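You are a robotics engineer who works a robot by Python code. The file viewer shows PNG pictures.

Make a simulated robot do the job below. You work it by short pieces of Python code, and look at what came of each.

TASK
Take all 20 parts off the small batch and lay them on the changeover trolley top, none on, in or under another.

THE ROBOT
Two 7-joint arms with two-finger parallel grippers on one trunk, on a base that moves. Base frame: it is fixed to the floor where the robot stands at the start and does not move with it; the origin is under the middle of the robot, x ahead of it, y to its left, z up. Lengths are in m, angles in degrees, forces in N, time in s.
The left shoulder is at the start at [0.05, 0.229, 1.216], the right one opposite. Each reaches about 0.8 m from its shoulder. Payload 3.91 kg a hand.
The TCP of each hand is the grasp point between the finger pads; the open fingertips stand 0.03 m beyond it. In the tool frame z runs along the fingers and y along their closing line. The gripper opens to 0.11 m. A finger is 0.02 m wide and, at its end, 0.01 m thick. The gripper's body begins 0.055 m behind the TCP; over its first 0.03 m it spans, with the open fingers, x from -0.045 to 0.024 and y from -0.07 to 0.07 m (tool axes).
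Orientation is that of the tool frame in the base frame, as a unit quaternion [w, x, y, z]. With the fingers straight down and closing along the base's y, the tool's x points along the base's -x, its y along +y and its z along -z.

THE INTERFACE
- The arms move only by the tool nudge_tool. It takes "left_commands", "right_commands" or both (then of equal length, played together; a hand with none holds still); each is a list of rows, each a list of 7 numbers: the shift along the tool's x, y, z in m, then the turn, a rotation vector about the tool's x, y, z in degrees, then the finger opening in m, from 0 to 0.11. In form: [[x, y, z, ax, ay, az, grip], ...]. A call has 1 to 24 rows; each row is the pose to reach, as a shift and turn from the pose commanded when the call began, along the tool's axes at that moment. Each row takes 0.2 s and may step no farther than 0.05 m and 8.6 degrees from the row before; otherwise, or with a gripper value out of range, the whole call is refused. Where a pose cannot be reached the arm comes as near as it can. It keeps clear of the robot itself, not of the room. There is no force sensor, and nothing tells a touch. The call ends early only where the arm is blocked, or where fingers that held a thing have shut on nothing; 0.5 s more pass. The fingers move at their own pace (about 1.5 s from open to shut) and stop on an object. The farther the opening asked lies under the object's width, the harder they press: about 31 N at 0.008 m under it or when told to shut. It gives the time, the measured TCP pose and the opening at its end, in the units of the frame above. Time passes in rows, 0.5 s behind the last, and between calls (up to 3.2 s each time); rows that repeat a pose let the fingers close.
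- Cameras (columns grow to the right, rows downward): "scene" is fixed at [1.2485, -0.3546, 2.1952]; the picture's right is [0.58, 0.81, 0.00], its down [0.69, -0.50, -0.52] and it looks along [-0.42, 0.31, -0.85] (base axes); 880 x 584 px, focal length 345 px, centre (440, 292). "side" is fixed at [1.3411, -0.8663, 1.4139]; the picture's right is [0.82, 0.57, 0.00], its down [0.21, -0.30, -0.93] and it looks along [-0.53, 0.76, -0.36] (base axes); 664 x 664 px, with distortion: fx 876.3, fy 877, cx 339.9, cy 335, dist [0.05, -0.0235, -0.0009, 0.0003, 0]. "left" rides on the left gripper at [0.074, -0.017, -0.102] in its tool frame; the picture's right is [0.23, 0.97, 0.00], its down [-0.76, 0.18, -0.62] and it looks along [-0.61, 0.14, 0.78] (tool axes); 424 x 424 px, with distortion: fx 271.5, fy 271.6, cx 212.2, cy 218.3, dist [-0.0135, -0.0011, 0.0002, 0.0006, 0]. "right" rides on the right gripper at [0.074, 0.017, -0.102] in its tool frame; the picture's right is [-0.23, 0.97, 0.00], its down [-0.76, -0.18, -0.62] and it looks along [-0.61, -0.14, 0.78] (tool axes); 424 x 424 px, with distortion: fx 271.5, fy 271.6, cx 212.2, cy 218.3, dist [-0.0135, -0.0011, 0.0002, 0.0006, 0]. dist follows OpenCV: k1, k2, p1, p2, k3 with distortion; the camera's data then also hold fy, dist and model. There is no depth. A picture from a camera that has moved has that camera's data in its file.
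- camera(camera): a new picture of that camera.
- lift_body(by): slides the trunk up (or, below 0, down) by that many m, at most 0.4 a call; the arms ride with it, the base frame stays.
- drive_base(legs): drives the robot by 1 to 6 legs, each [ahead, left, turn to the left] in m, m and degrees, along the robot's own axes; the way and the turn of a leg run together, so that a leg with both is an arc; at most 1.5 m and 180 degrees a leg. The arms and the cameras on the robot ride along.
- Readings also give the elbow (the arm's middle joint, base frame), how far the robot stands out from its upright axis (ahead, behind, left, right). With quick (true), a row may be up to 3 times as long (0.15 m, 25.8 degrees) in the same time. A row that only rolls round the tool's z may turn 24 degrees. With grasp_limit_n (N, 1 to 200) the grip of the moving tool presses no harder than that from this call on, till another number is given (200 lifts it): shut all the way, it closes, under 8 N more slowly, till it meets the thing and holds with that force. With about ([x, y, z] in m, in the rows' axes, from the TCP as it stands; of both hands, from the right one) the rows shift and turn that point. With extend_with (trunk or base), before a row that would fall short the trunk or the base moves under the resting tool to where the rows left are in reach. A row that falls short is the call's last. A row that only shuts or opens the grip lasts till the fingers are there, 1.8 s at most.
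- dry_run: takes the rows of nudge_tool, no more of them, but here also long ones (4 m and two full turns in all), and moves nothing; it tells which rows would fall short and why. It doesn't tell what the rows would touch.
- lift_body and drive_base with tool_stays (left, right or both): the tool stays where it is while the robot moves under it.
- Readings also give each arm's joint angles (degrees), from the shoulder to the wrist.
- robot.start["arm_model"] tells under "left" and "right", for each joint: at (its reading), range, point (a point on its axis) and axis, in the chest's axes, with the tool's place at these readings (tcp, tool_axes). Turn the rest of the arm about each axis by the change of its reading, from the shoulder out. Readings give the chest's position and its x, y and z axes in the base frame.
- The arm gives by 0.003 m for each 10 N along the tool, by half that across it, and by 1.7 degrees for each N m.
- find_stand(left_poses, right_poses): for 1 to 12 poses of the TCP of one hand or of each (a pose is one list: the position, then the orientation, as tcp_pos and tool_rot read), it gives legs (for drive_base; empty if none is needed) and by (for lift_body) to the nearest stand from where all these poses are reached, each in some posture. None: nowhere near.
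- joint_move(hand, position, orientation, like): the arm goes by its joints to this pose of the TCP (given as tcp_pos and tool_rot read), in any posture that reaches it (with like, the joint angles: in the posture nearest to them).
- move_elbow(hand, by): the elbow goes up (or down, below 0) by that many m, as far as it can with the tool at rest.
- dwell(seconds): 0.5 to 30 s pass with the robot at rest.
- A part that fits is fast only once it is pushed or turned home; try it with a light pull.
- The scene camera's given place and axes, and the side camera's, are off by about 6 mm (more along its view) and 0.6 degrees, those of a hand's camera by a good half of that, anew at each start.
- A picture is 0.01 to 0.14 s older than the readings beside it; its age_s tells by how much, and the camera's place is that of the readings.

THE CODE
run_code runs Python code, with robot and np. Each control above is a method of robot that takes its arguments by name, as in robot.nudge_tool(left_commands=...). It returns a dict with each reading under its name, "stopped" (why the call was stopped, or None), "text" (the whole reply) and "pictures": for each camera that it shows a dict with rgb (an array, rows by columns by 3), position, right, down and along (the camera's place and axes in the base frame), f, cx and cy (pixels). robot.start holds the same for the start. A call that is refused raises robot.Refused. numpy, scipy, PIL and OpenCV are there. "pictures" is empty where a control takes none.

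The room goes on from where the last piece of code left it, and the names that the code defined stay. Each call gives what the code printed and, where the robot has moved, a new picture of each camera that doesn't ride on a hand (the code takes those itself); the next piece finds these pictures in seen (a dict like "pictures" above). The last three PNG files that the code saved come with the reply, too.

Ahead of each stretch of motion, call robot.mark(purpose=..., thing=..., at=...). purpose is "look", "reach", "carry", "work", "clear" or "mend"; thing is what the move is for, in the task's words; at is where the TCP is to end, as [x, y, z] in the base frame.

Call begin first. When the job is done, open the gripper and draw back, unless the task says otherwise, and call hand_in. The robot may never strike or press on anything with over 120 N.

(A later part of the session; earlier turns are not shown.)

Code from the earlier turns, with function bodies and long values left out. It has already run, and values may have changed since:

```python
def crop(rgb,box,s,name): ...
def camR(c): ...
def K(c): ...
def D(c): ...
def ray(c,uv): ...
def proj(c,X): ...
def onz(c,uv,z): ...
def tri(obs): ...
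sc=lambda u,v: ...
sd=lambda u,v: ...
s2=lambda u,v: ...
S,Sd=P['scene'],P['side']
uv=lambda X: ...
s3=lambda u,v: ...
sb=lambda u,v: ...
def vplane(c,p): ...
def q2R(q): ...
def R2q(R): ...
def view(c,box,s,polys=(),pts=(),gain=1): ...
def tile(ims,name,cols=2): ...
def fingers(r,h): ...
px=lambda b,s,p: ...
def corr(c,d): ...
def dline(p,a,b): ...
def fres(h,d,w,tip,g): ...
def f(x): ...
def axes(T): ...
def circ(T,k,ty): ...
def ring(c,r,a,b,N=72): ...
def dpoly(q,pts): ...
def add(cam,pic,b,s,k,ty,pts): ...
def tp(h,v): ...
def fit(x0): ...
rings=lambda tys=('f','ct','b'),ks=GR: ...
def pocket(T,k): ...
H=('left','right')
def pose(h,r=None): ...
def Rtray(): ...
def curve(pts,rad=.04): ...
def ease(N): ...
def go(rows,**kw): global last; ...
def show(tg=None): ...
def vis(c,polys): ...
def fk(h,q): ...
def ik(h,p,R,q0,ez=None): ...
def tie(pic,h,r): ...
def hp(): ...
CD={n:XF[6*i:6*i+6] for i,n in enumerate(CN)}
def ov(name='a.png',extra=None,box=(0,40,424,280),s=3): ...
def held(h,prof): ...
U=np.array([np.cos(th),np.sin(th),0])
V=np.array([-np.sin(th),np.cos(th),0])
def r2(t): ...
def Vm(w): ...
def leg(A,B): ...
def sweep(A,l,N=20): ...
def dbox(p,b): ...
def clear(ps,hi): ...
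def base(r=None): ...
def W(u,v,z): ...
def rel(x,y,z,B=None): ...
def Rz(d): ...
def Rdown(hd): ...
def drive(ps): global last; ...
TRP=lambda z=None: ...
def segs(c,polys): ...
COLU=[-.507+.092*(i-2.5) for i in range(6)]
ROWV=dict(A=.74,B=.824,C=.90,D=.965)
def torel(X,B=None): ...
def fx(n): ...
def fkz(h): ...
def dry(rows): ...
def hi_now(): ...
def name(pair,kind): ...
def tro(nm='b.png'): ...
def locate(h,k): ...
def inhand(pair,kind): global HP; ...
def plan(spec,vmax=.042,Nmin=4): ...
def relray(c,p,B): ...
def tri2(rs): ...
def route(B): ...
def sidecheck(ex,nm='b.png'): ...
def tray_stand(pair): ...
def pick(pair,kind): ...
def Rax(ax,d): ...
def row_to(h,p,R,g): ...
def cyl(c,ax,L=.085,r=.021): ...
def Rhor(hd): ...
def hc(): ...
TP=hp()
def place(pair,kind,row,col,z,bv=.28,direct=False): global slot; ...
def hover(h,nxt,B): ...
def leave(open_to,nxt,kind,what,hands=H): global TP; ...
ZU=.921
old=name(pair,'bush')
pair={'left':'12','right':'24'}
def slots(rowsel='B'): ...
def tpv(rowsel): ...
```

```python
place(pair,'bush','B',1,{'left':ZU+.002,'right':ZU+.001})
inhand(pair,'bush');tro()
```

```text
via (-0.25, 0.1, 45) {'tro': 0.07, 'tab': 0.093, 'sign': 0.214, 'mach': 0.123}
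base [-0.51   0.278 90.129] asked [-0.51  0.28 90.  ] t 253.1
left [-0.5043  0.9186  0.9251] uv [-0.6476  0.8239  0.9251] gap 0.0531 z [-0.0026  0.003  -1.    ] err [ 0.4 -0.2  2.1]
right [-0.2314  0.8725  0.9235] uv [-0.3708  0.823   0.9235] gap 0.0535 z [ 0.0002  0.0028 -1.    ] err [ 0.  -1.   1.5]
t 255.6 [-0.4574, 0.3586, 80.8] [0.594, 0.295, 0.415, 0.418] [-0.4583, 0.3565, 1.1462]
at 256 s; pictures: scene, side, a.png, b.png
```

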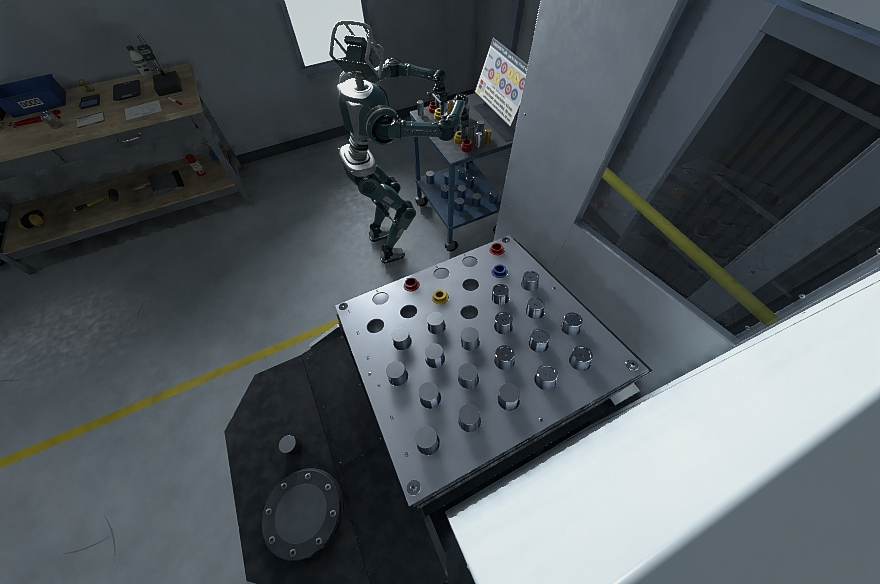

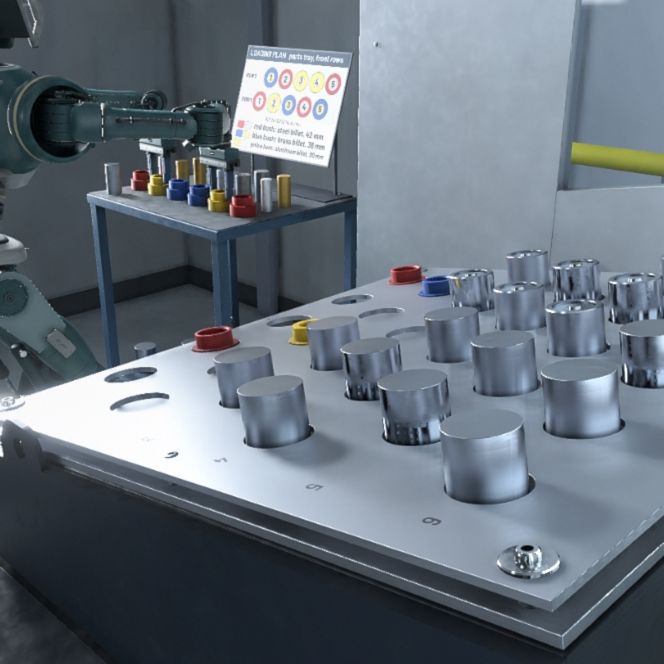

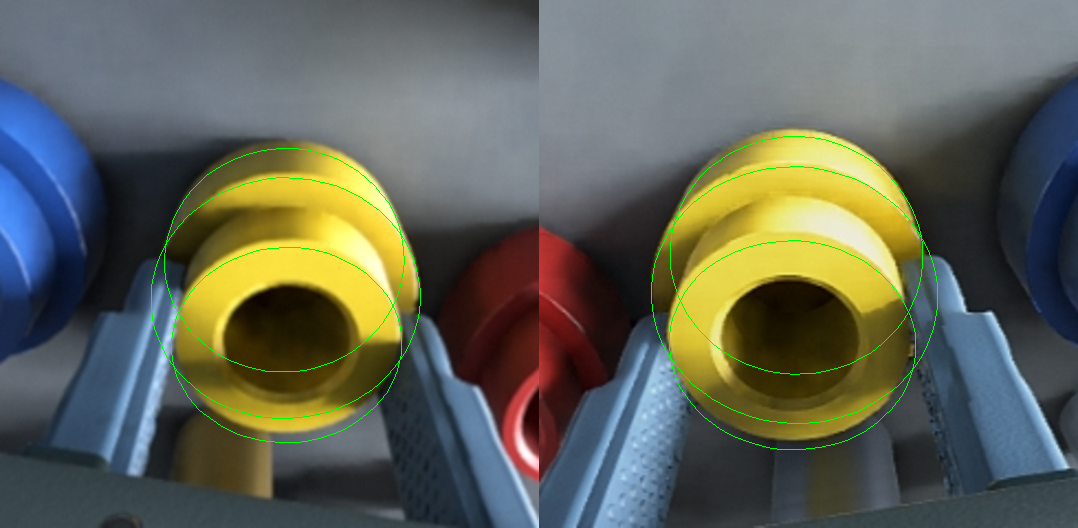

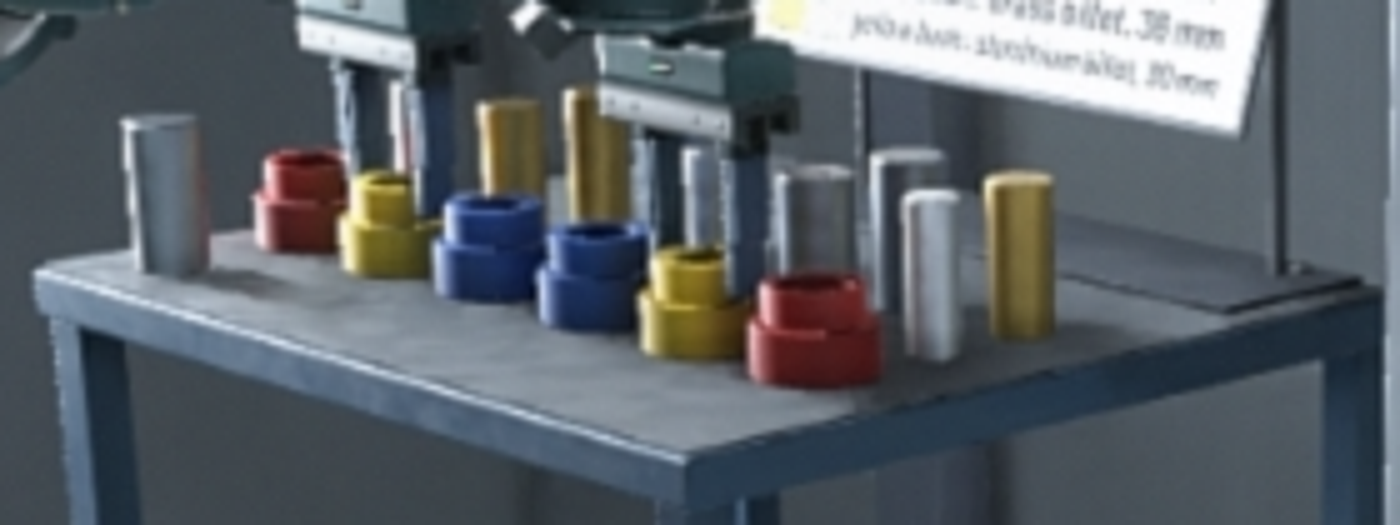

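```python
ROWV['A']=.738
old=name(pair,'bush');pair={'left':'21','right':'14'};leave(.072,pair,'bush',old);tpv('AB')
HP=hp();ov(extra=rings(('f','ct')),s=2.2);[locate(h,pair[h]) for h in H];
```

```text
via (-0.25, 0.1, 25) {'tro': 0.073, 'tab': 0.095, 'sign': 0.141, 'mach': 0.099}
base [-0.002  0.247 -0.416] asked [-0.005  0.25   0.   ] t 263.6
left [0.5904 0.373  1.0634] uv [0.5216 0.4644 1.0634] gap 0.0722 z [ 0.1811 -0.0319 -0.9829] 
right [0.4981 0.0163 1.04  ] uv [0.4887 0.0974 1.04  ] gap 0.0719 z [ 0.1814 -0.0294 -0.983 ] 
t 263.6 [0.0384, 0.2427, -9.9] [0.553, 0.295, 0.499, 0.466] [0.0388, 0.2437, 1.1466]
[96.0, 44.3, -79.7, 93.6, -92.9, 97.4, -131.4] [95.2, 37.5, -82.4, 100.2, -93.4, 94.8, -118.0]
left 21 offset mm [ 0.5  0.  34.3] rms 0.28
right 14 offset mm [-0.8 -0.4 34.8] rms 0.18
at 264 s; pictures: scene, side, b.png, a.png
```

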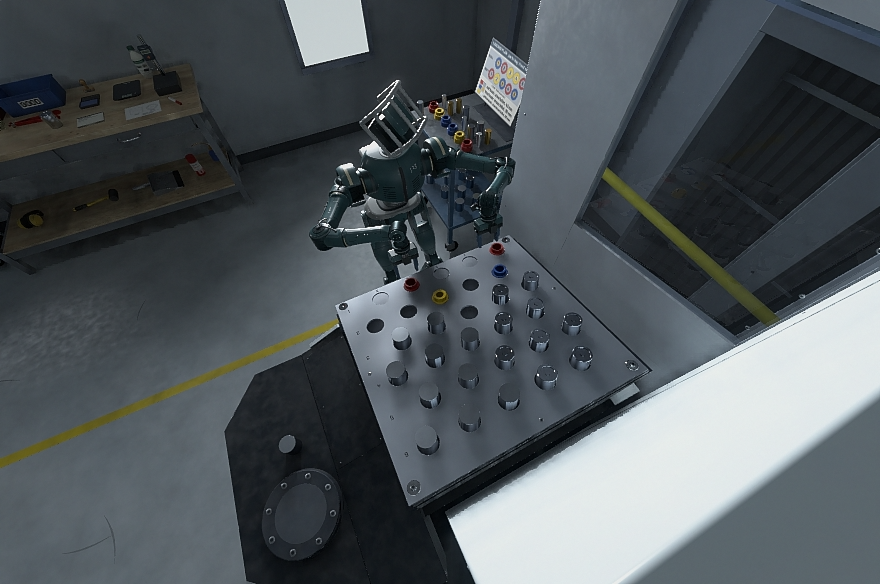

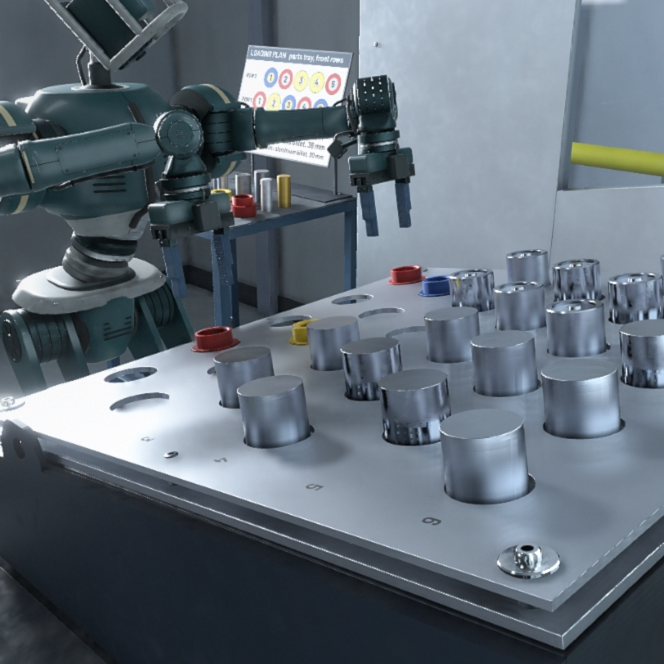

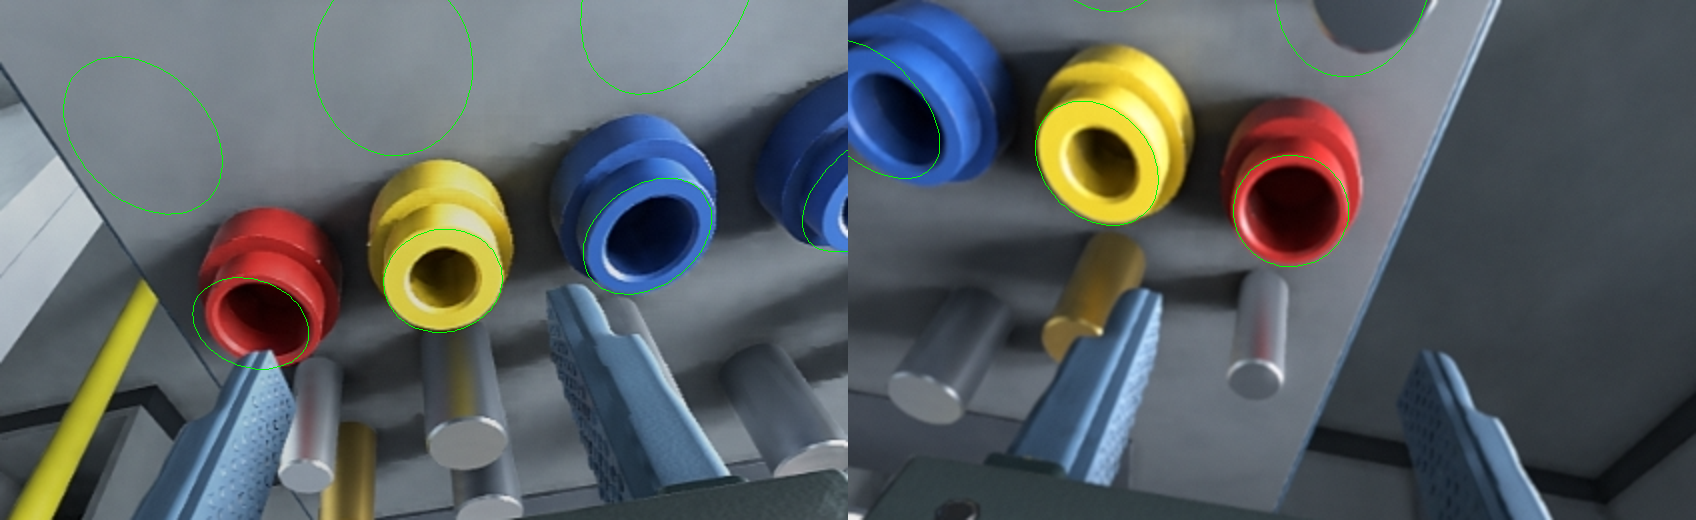

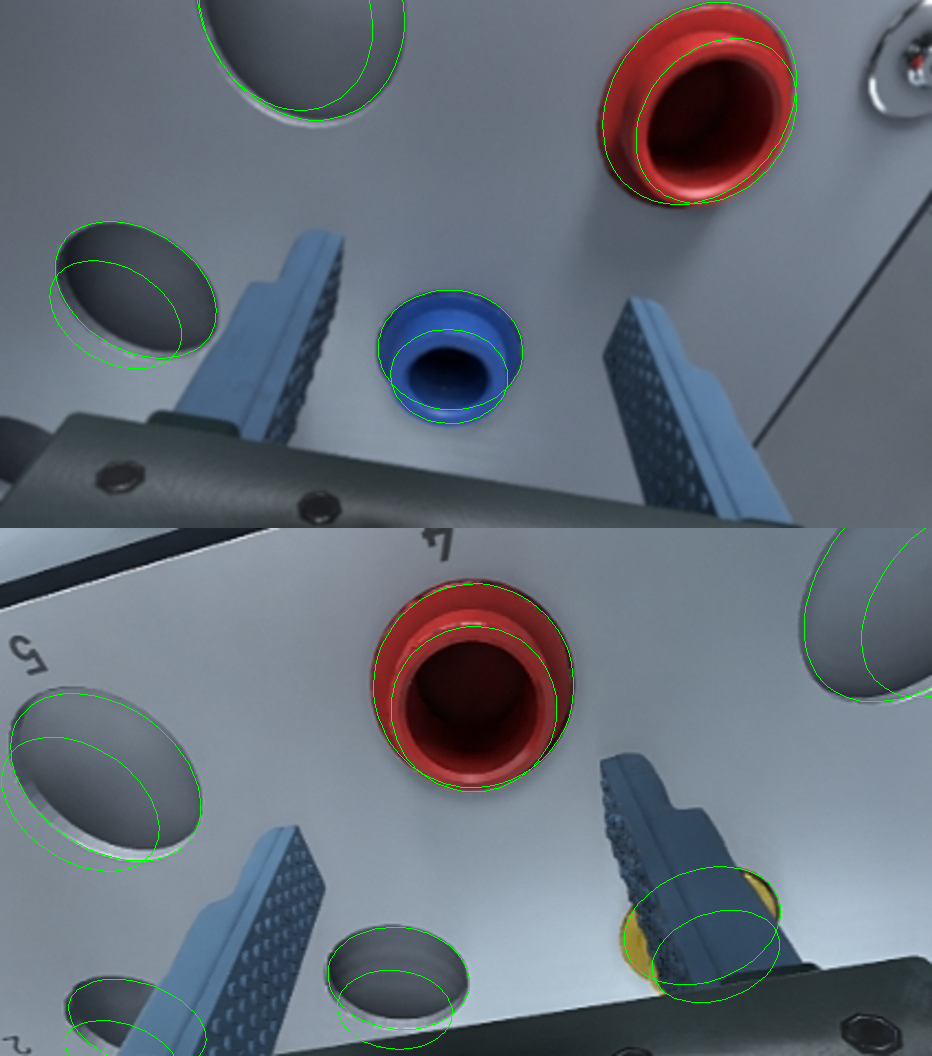

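```python
pick(pair,'bush');ex=inhand(pair,'bush')
```

```text
left 21 offset mm [ 0.5  0.  34.3] rms 0.28
right 14 offset mm [-0.8 -0.4 34.8] rms 0.18
left [0.6936 0.3624 0.9844] uv [0.6251 0.4708 0.9844] gap 0.0535 z [ 0.1895 -0.0276 -0.9815] err [-1.7  0.5 -0.4]
right [0.5108 0.02   0.9602] uv [0.5007 0.1032 0.9602] gap 0.0534 z [ 0.1852 -0.0315 -0.9822] err [ 0.6 -0.1 -0.5]
t 266.7 [0.0389, 0.2428, -9.9] [0.658, 0.295, 0.437, 0.458] [0.0391, 0.2438, 1.1467]
left [0.526  0.3    1.0606] uv [0.4699 0.3819 1.0606] gap 0.0535 z [ 0.0002  0.002  -1.    ] 
right [0.479  0.0269 1.0608] uv [0.4682 0.1048 1.0608] gap 0.0534 z [-0.0038  0.0023 -1.    ] 
t 269.8 [0.0389, 0.2428, -9.9] [0.517, 0.295, 0.451, 0.453] [0.0393, 0.2438, 1.1462]
at 270 s; pictures: scene, side, a.png
```

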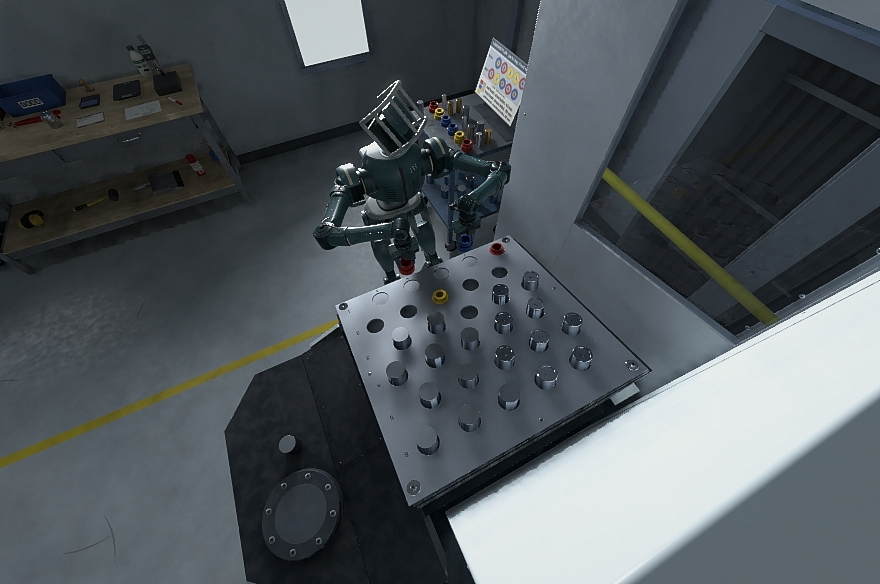

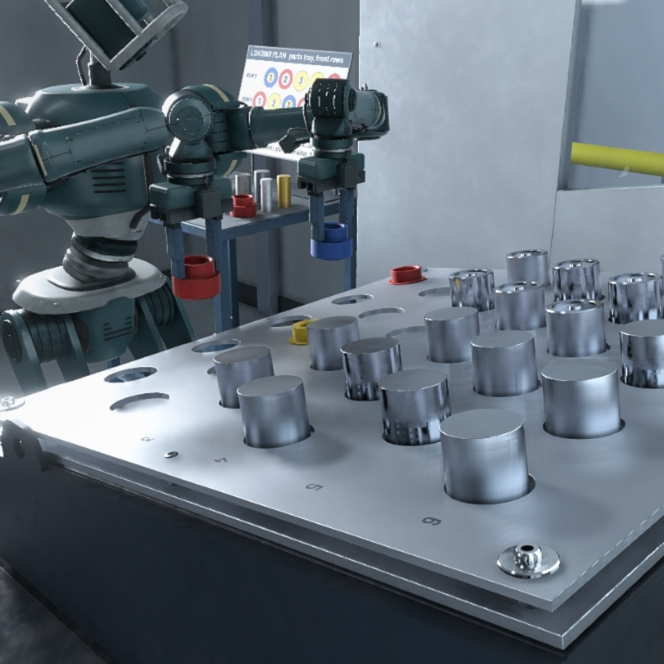

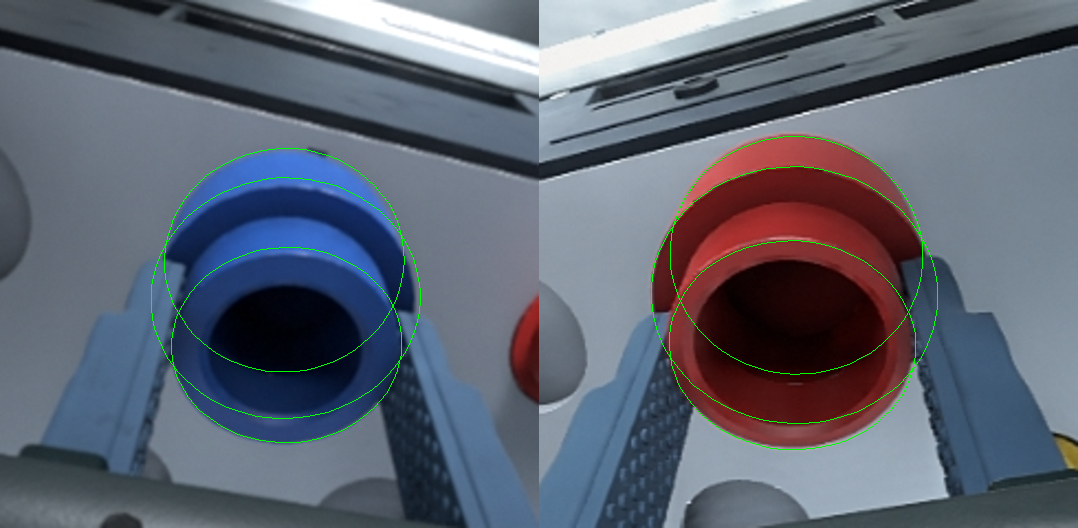

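```python
COLU[1]=-.645;COLU[4]=-.374;COLU[5]=-.282
place(pair,'bush','A',1,{'left':ZU+.0005,'right':ZU},bv=.268)
inhand(pair,'bush');tro()
```

```text
via (-0.3, 0.15, 25) {'tro': 0.082, 'tab': 0.091, 'sign': 0.211, 'mach': 0.121}
base [-0.506  0.266 90.349] asked [-0.51   0.268 90.   ] t 274.8
left [-0.5166  0.8329  0.9224] uv [-0.6457  0.7373  0.9224] gap 0.0535 z [-0.0043 -0.0011 -1.    ] err [-0.8 -0.5  0.9]
right [-0.2489  0.7887  0.9215] uv [-0.3744  0.7375  0.9215] gap 0.0534 z [ 0.0026 -0.003  -1.    ] err [-0.5 -0.5  0.5]
t 277.4 [-0.4617, 0.3501, 81.1] [0.519, 0.295, 0.451, 0.452] [-0.4563, 0.3454, 1.1462]
at 277 s; pictures: scene, side, a.png, b.png
```

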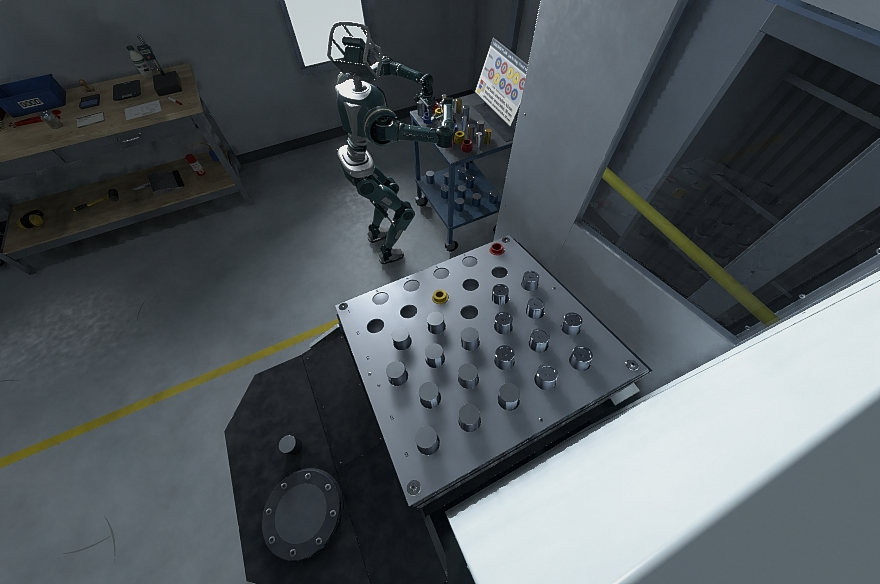

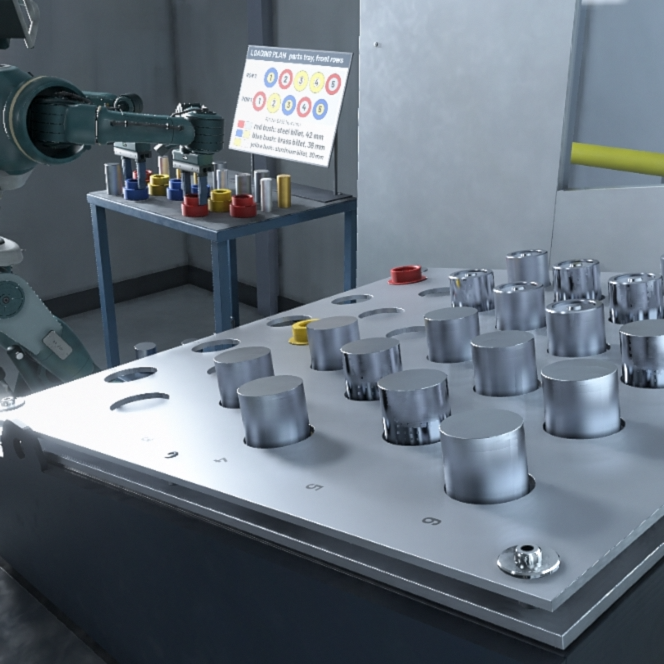

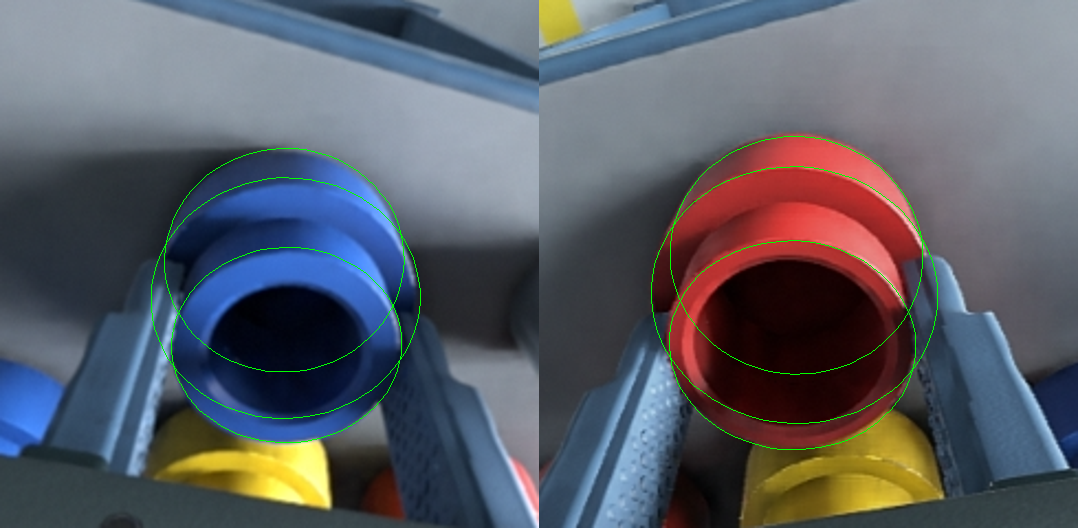

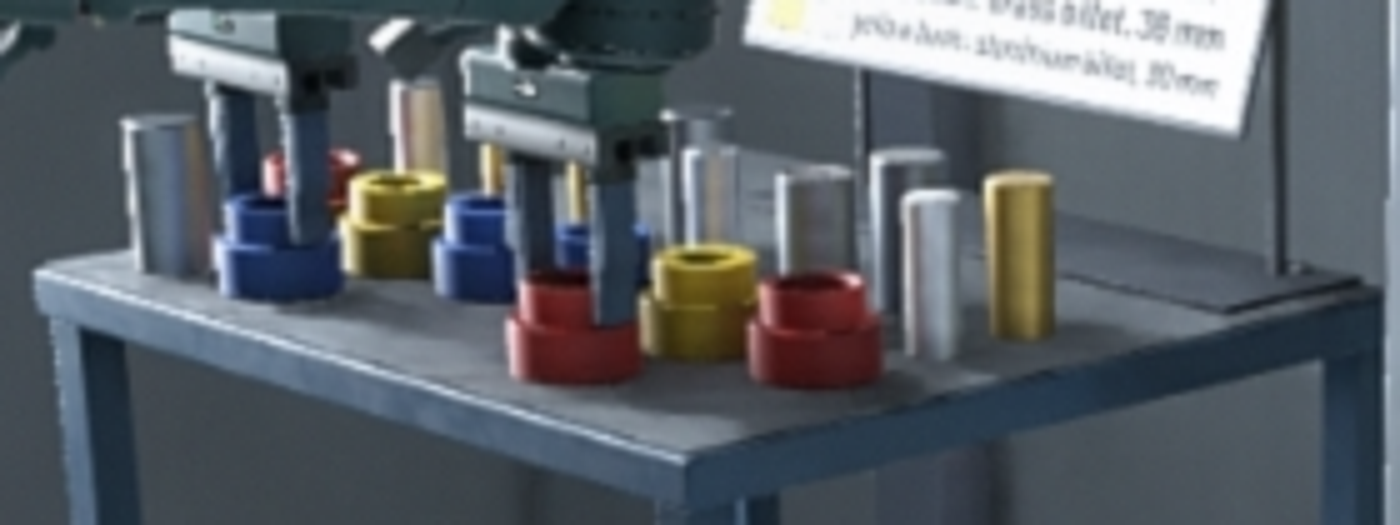

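```python
old=name(pair,'bush');pair={'left':'11','right':'23'};leave(.072,pair,'bush',old);tpv('A')
HP=hp();ov(extra=rings(('f','ct'),['11','23']),s=3);[locate(h,pair[h]) for h in H];
view(fx('side'),(375,250,440,295),12,rings(('f','ct'),['11'])).save('c.png')
```

```text
via (-0.25, 0.1, 25) {'tro': 0.084, 'tab': 0.095, 'sign': 0.177, 'mach': 0.076}
base [-0.003  0.248 -0.254] asked [-0.005  0.25   0.   ] t 285.8
left [0.5598 0.3802 1.0394] uv [0.4902 0.4665 1.0394] gap 0.0723 z [ 0.1867 -0.0362 -0.9818] 
right [0.538  0.0894 1.0646] uv [0.5162 0.1761 1.0646] gap 0.0723 z [ 0.1849 -0.034  -0.9822] 
t 285.8 [0.039, 0.2401, -9.5] [0.553, 0.295, 0.513, 0.391] [0.0374, 0.2456, 1.1461]
[95.8, 48.6, -83.1, 102.2, -92.6, 93.5, -127.0] [97.2, 22.0, -81.0, 85.9, -94.1, 97.4, -116.4]
left 11 offset mm [-1.1 -0.3 34.9] rms 1.33
right 23 offset mm [-1.  -1.6 34.6] rms 0.52
at 286 s; pictures: scene, side, b.png, a.png, c.png
```

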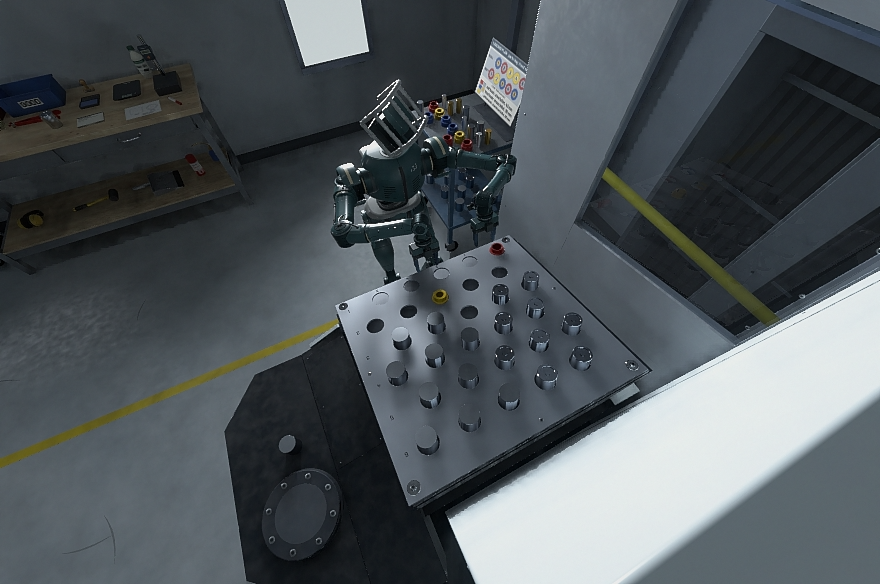

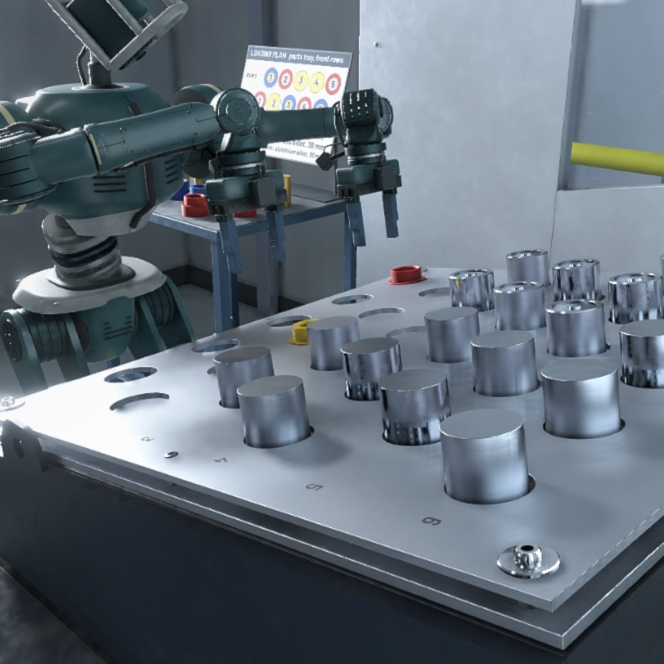

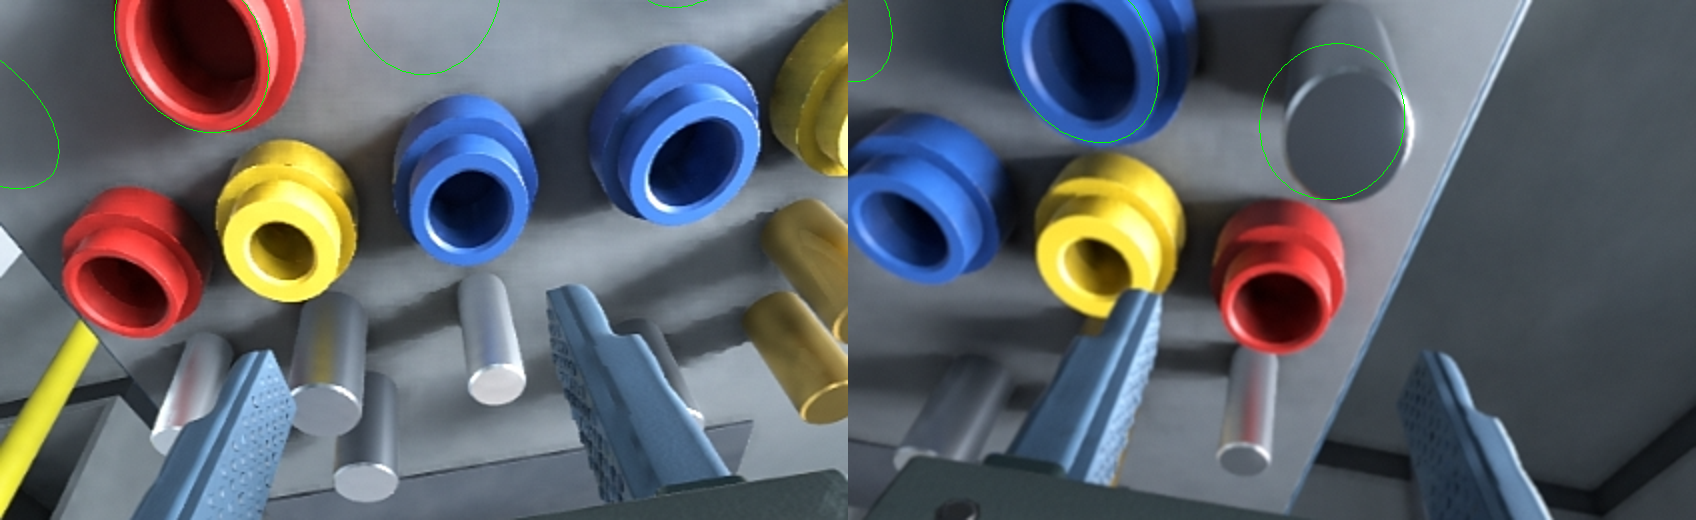

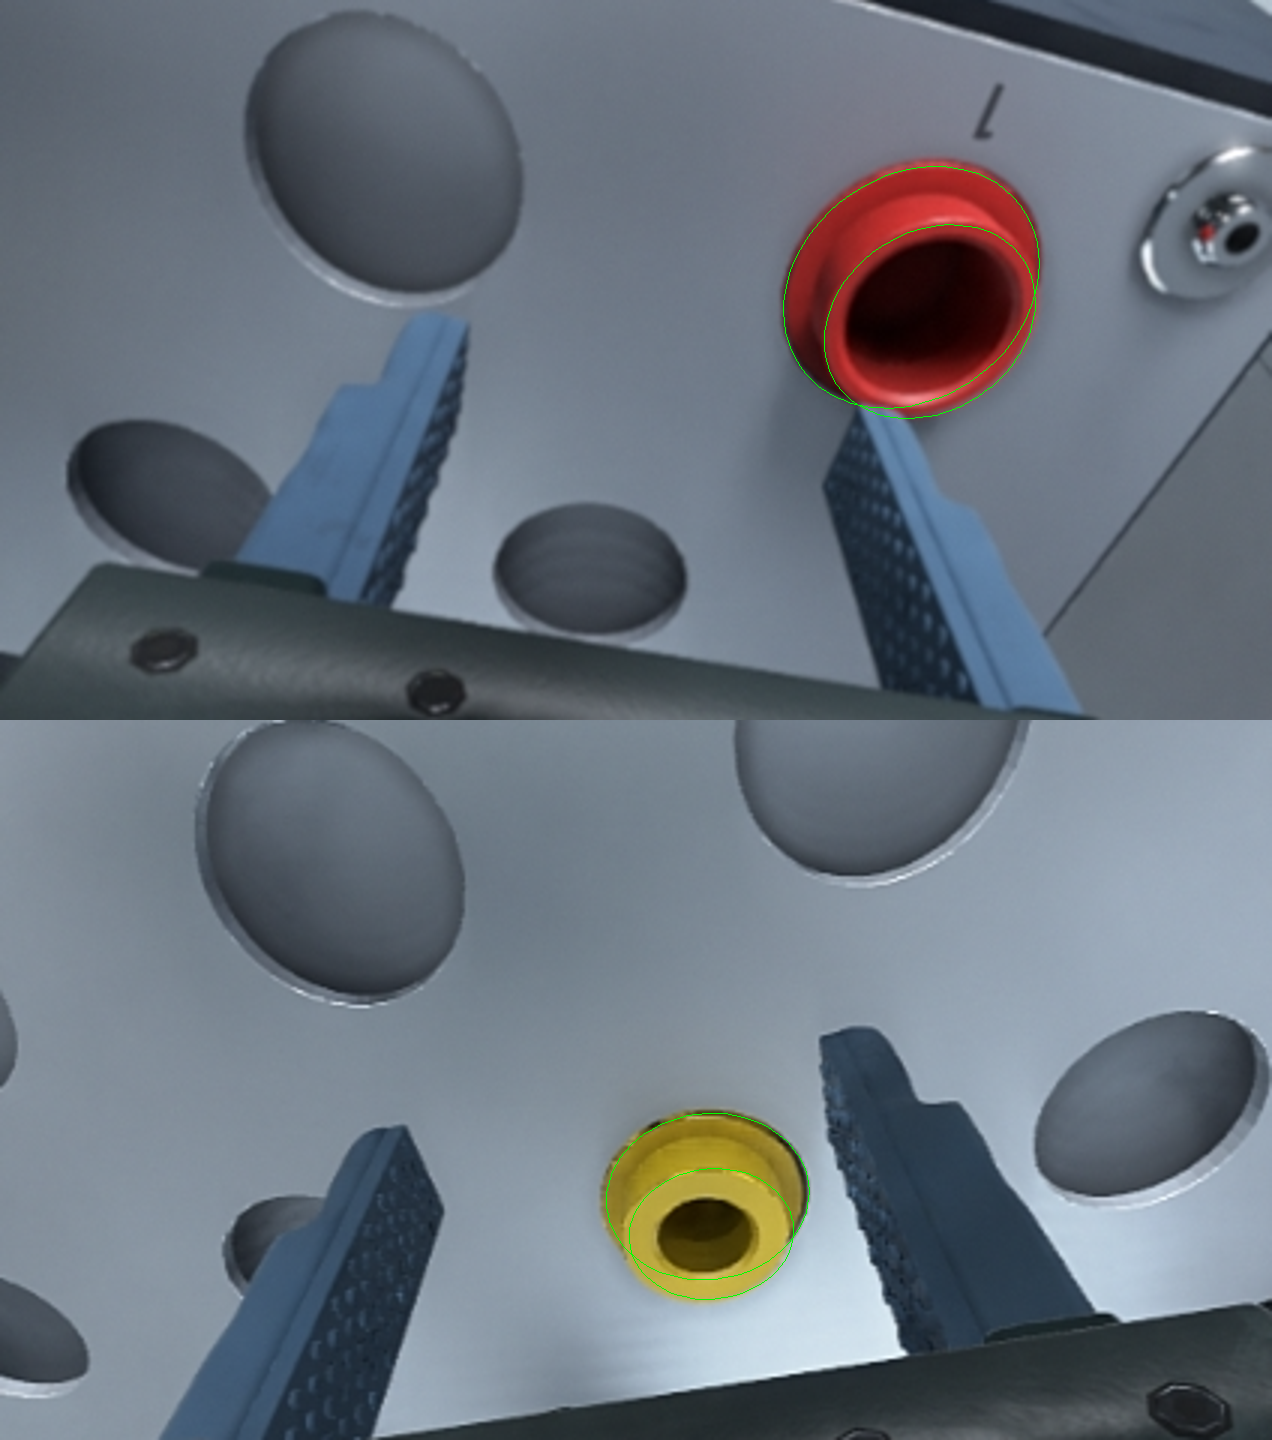

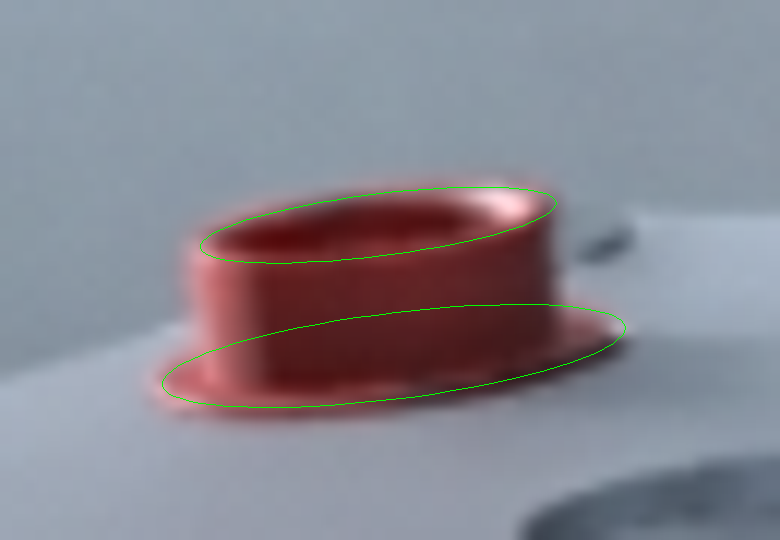

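```python
pick(pair,'bush');ex=inhand(pair,'bush')
```

```text
left 11 offset mm [-1.1 -0.3 34.9] rms 1.33
right 23 offset mm [-1.  -1.6 34.6] rms 0.52
left [0.5831 0.449  0.9617] uv [0.5019 0.5382 0.9617] gap 0.0533 z [ 0.1869 -0.0354 -0.9817] err [1.1 0.4 1. ]
right [0.6448 0.0759 0.9858] uv [0.6237 0.1802 0.9858] gap 0.0533 z [ 0.1853 -0.0311 -0.9822] err [-0.6  0.9  1.3]
t 288.9 [0.0395, 0.2403, -9.5] [0.661, 0.295, 0.544, 0.32] [0.0376, 0.2458, 1.1461]
left [0.5233 0.3013 1.0597] uv [0.4671 0.3827 1.0597] gap 0.0533 z [ 0.0042  0.0016 -1.    ] 
right [0.4793 0.0299 1.0584] uv [0.468  0.1078 1.0584] gap 0.0533 z [ 0.006  -0.0005 -1.    ] 
t 291.9 [0.0395, 0.2403, -9.5] [0.516, 0.295, 0.451, 0.452] [0.0379, 0.2462, 1.1456]
at 292 s; pictures: scene, side, a.png
```

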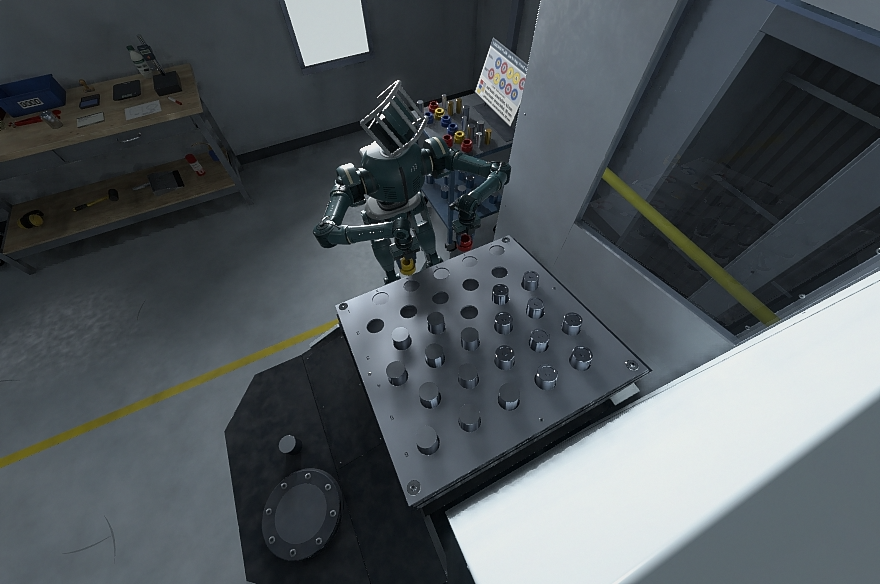

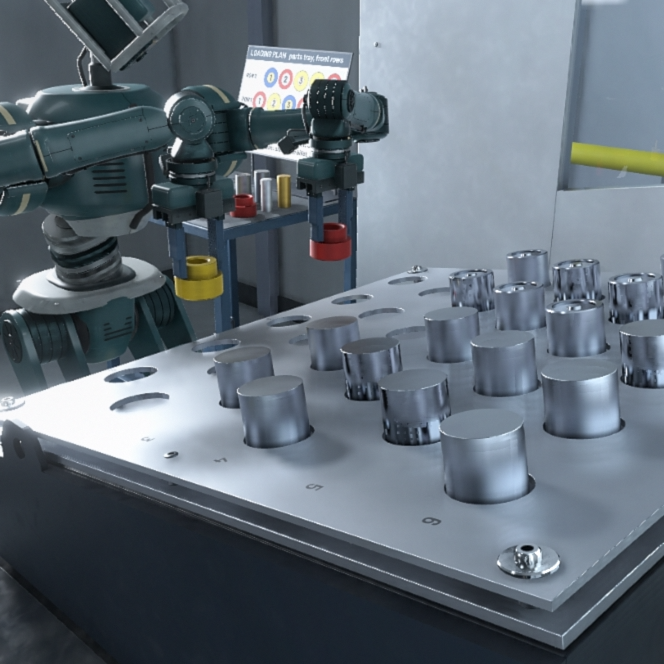

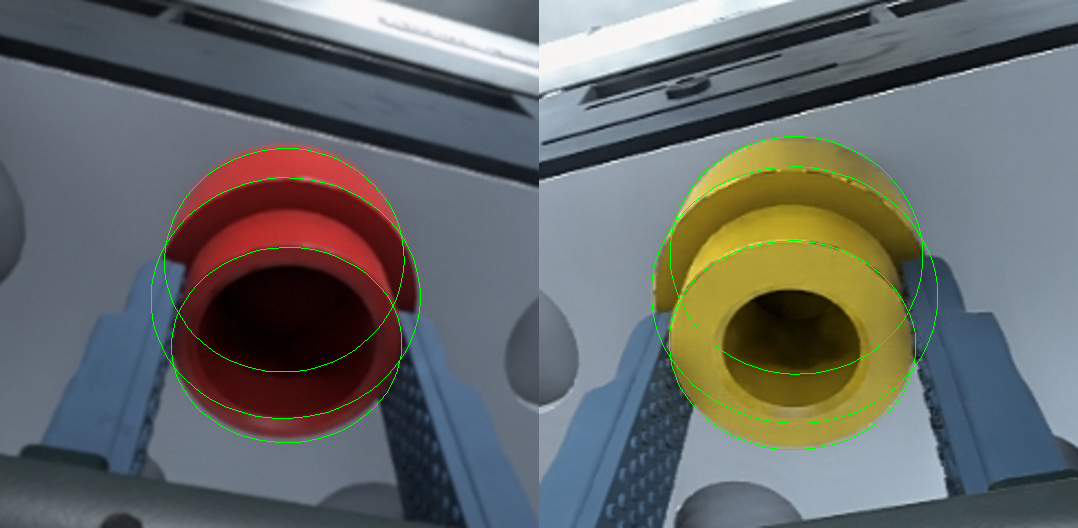

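```python
COLU[2]=-.548
place(pair,'bush','A',2,{'left':ZU+.001,'right':ZU+.0005},bv=.268)
inhand(pair,'bush');tro()
```

```text
via (-0.25, 0.15, 25) {'tro': 0.082, 'tab': 0.093, 'sign': 0.214, 'mach': 0.125}
base [-0.44   0.266 90.199] asked [-0.44   0.268 90.   ] t 296.5
left [-0.4186  0.8191  0.9233] uv [-0.5468  0.7397  0.9233] gap 0.0533 z [-0.0028  0.0002 -1.    ] err [1.5 1.5 1.3]
right [-0.1579  0.7746  0.9214] uv [-0.2823  0.7384  0.9214] gap 0.0533 z [-0.0018 -0.0041 -1.    ] err [-0.2  0.5 -0.1]
t 299.1 [-0.3898, 0.3333, 80.8] [0.52, 0.295, 0.428, 0.467] [-0.3889, 0.3334, 1.1458]
at 299 s; pictures: scene, side, a.png, b.png
```

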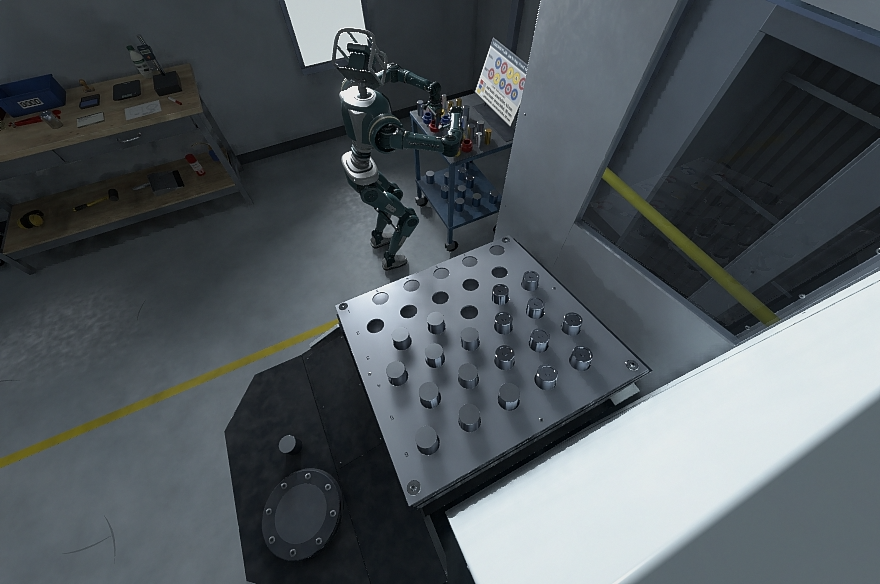

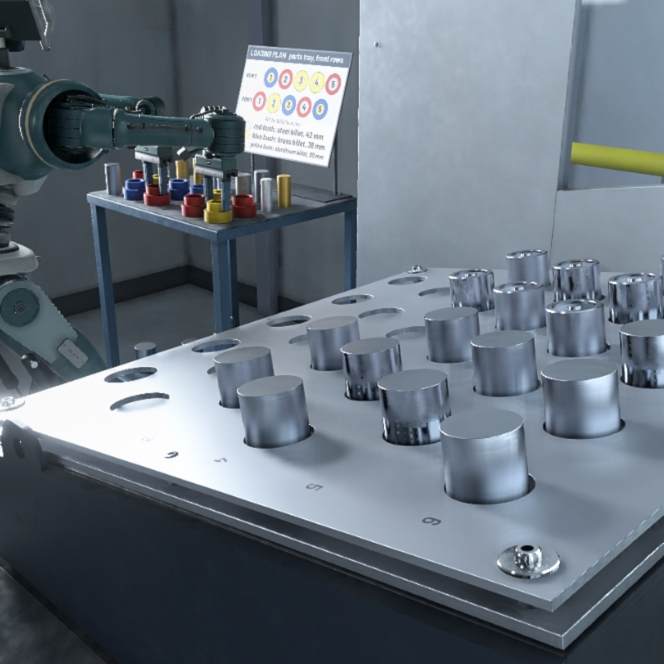

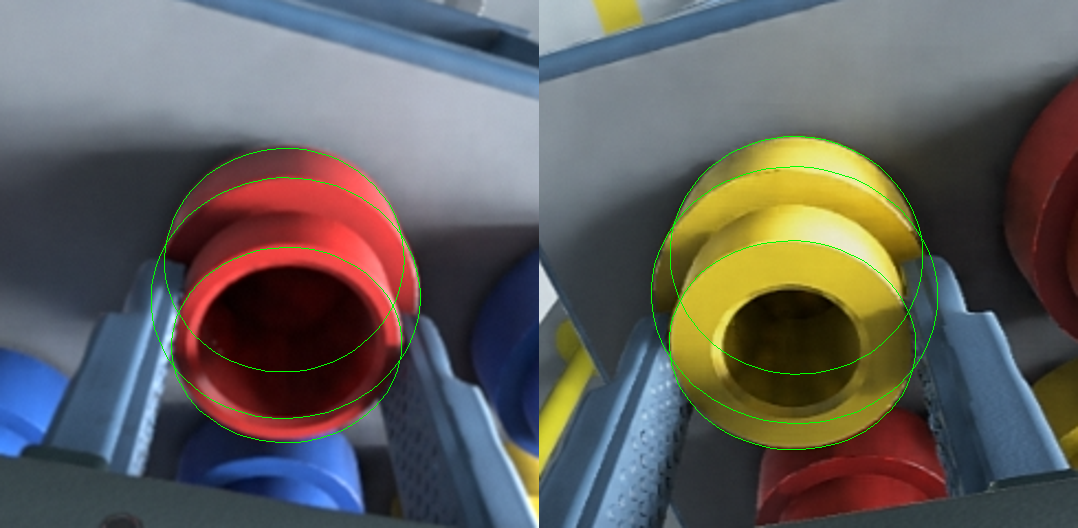

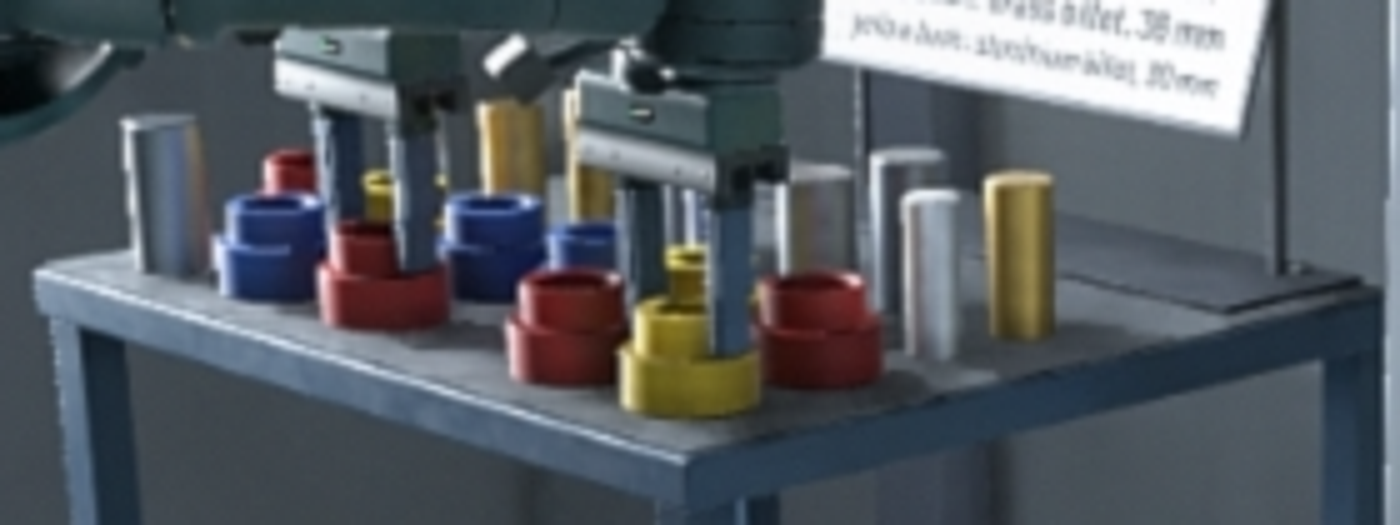

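```python
spec={h:dict(pts=[np.r_[pose(h)[0][:2],1.03],rel(.40,y,1.11)],R=Rdown(90),grip=.072,rad=.04) for h,y in zip(H,(.18,-.13))}
rows=plan(spec,vmax=.036)
for h in H:
    for r in rows[h]:
        if r[2]<-.09: r[6]=.11
    rows[h]=[[0,0,0,0,0,0,.072]]+rows[h]
dry(rows);robot.mark(purpose='clear',thing=name(pair,'bush'),at=spec['right']['pts'][-1].tolist());go(rows);show()
HP=hp();tile([view(HP[h],(0,0,424,270),3,gain=1.15) for h in('right','left')],'a.png',1);tro()
tile([view(c,(390,60,660,470),2.6,gain=1.3) for c in(S,fx('scene'))],'c.png')
```

```text
left [-0.5023  0.7569  1.1085] uv [-0.6192  0.6647  1.1085] gap 0.11 z [-0.0013  0.0015 -1.    ] 
right [-0.1965  0.7054  1.1075] uv [-0.3091  0.6638  1.1075] gap 0.11 z [-0.0024  0.0059 -1.    ] 
t 302.8 [-0.3898, 0.3333, 80.8] [0.444, 0.295, 0.501, 0.465] [-0.3888, 0.3337, 1.1463]
at 303 s; pictures: scene, side, a.png, b.png, c.png
```

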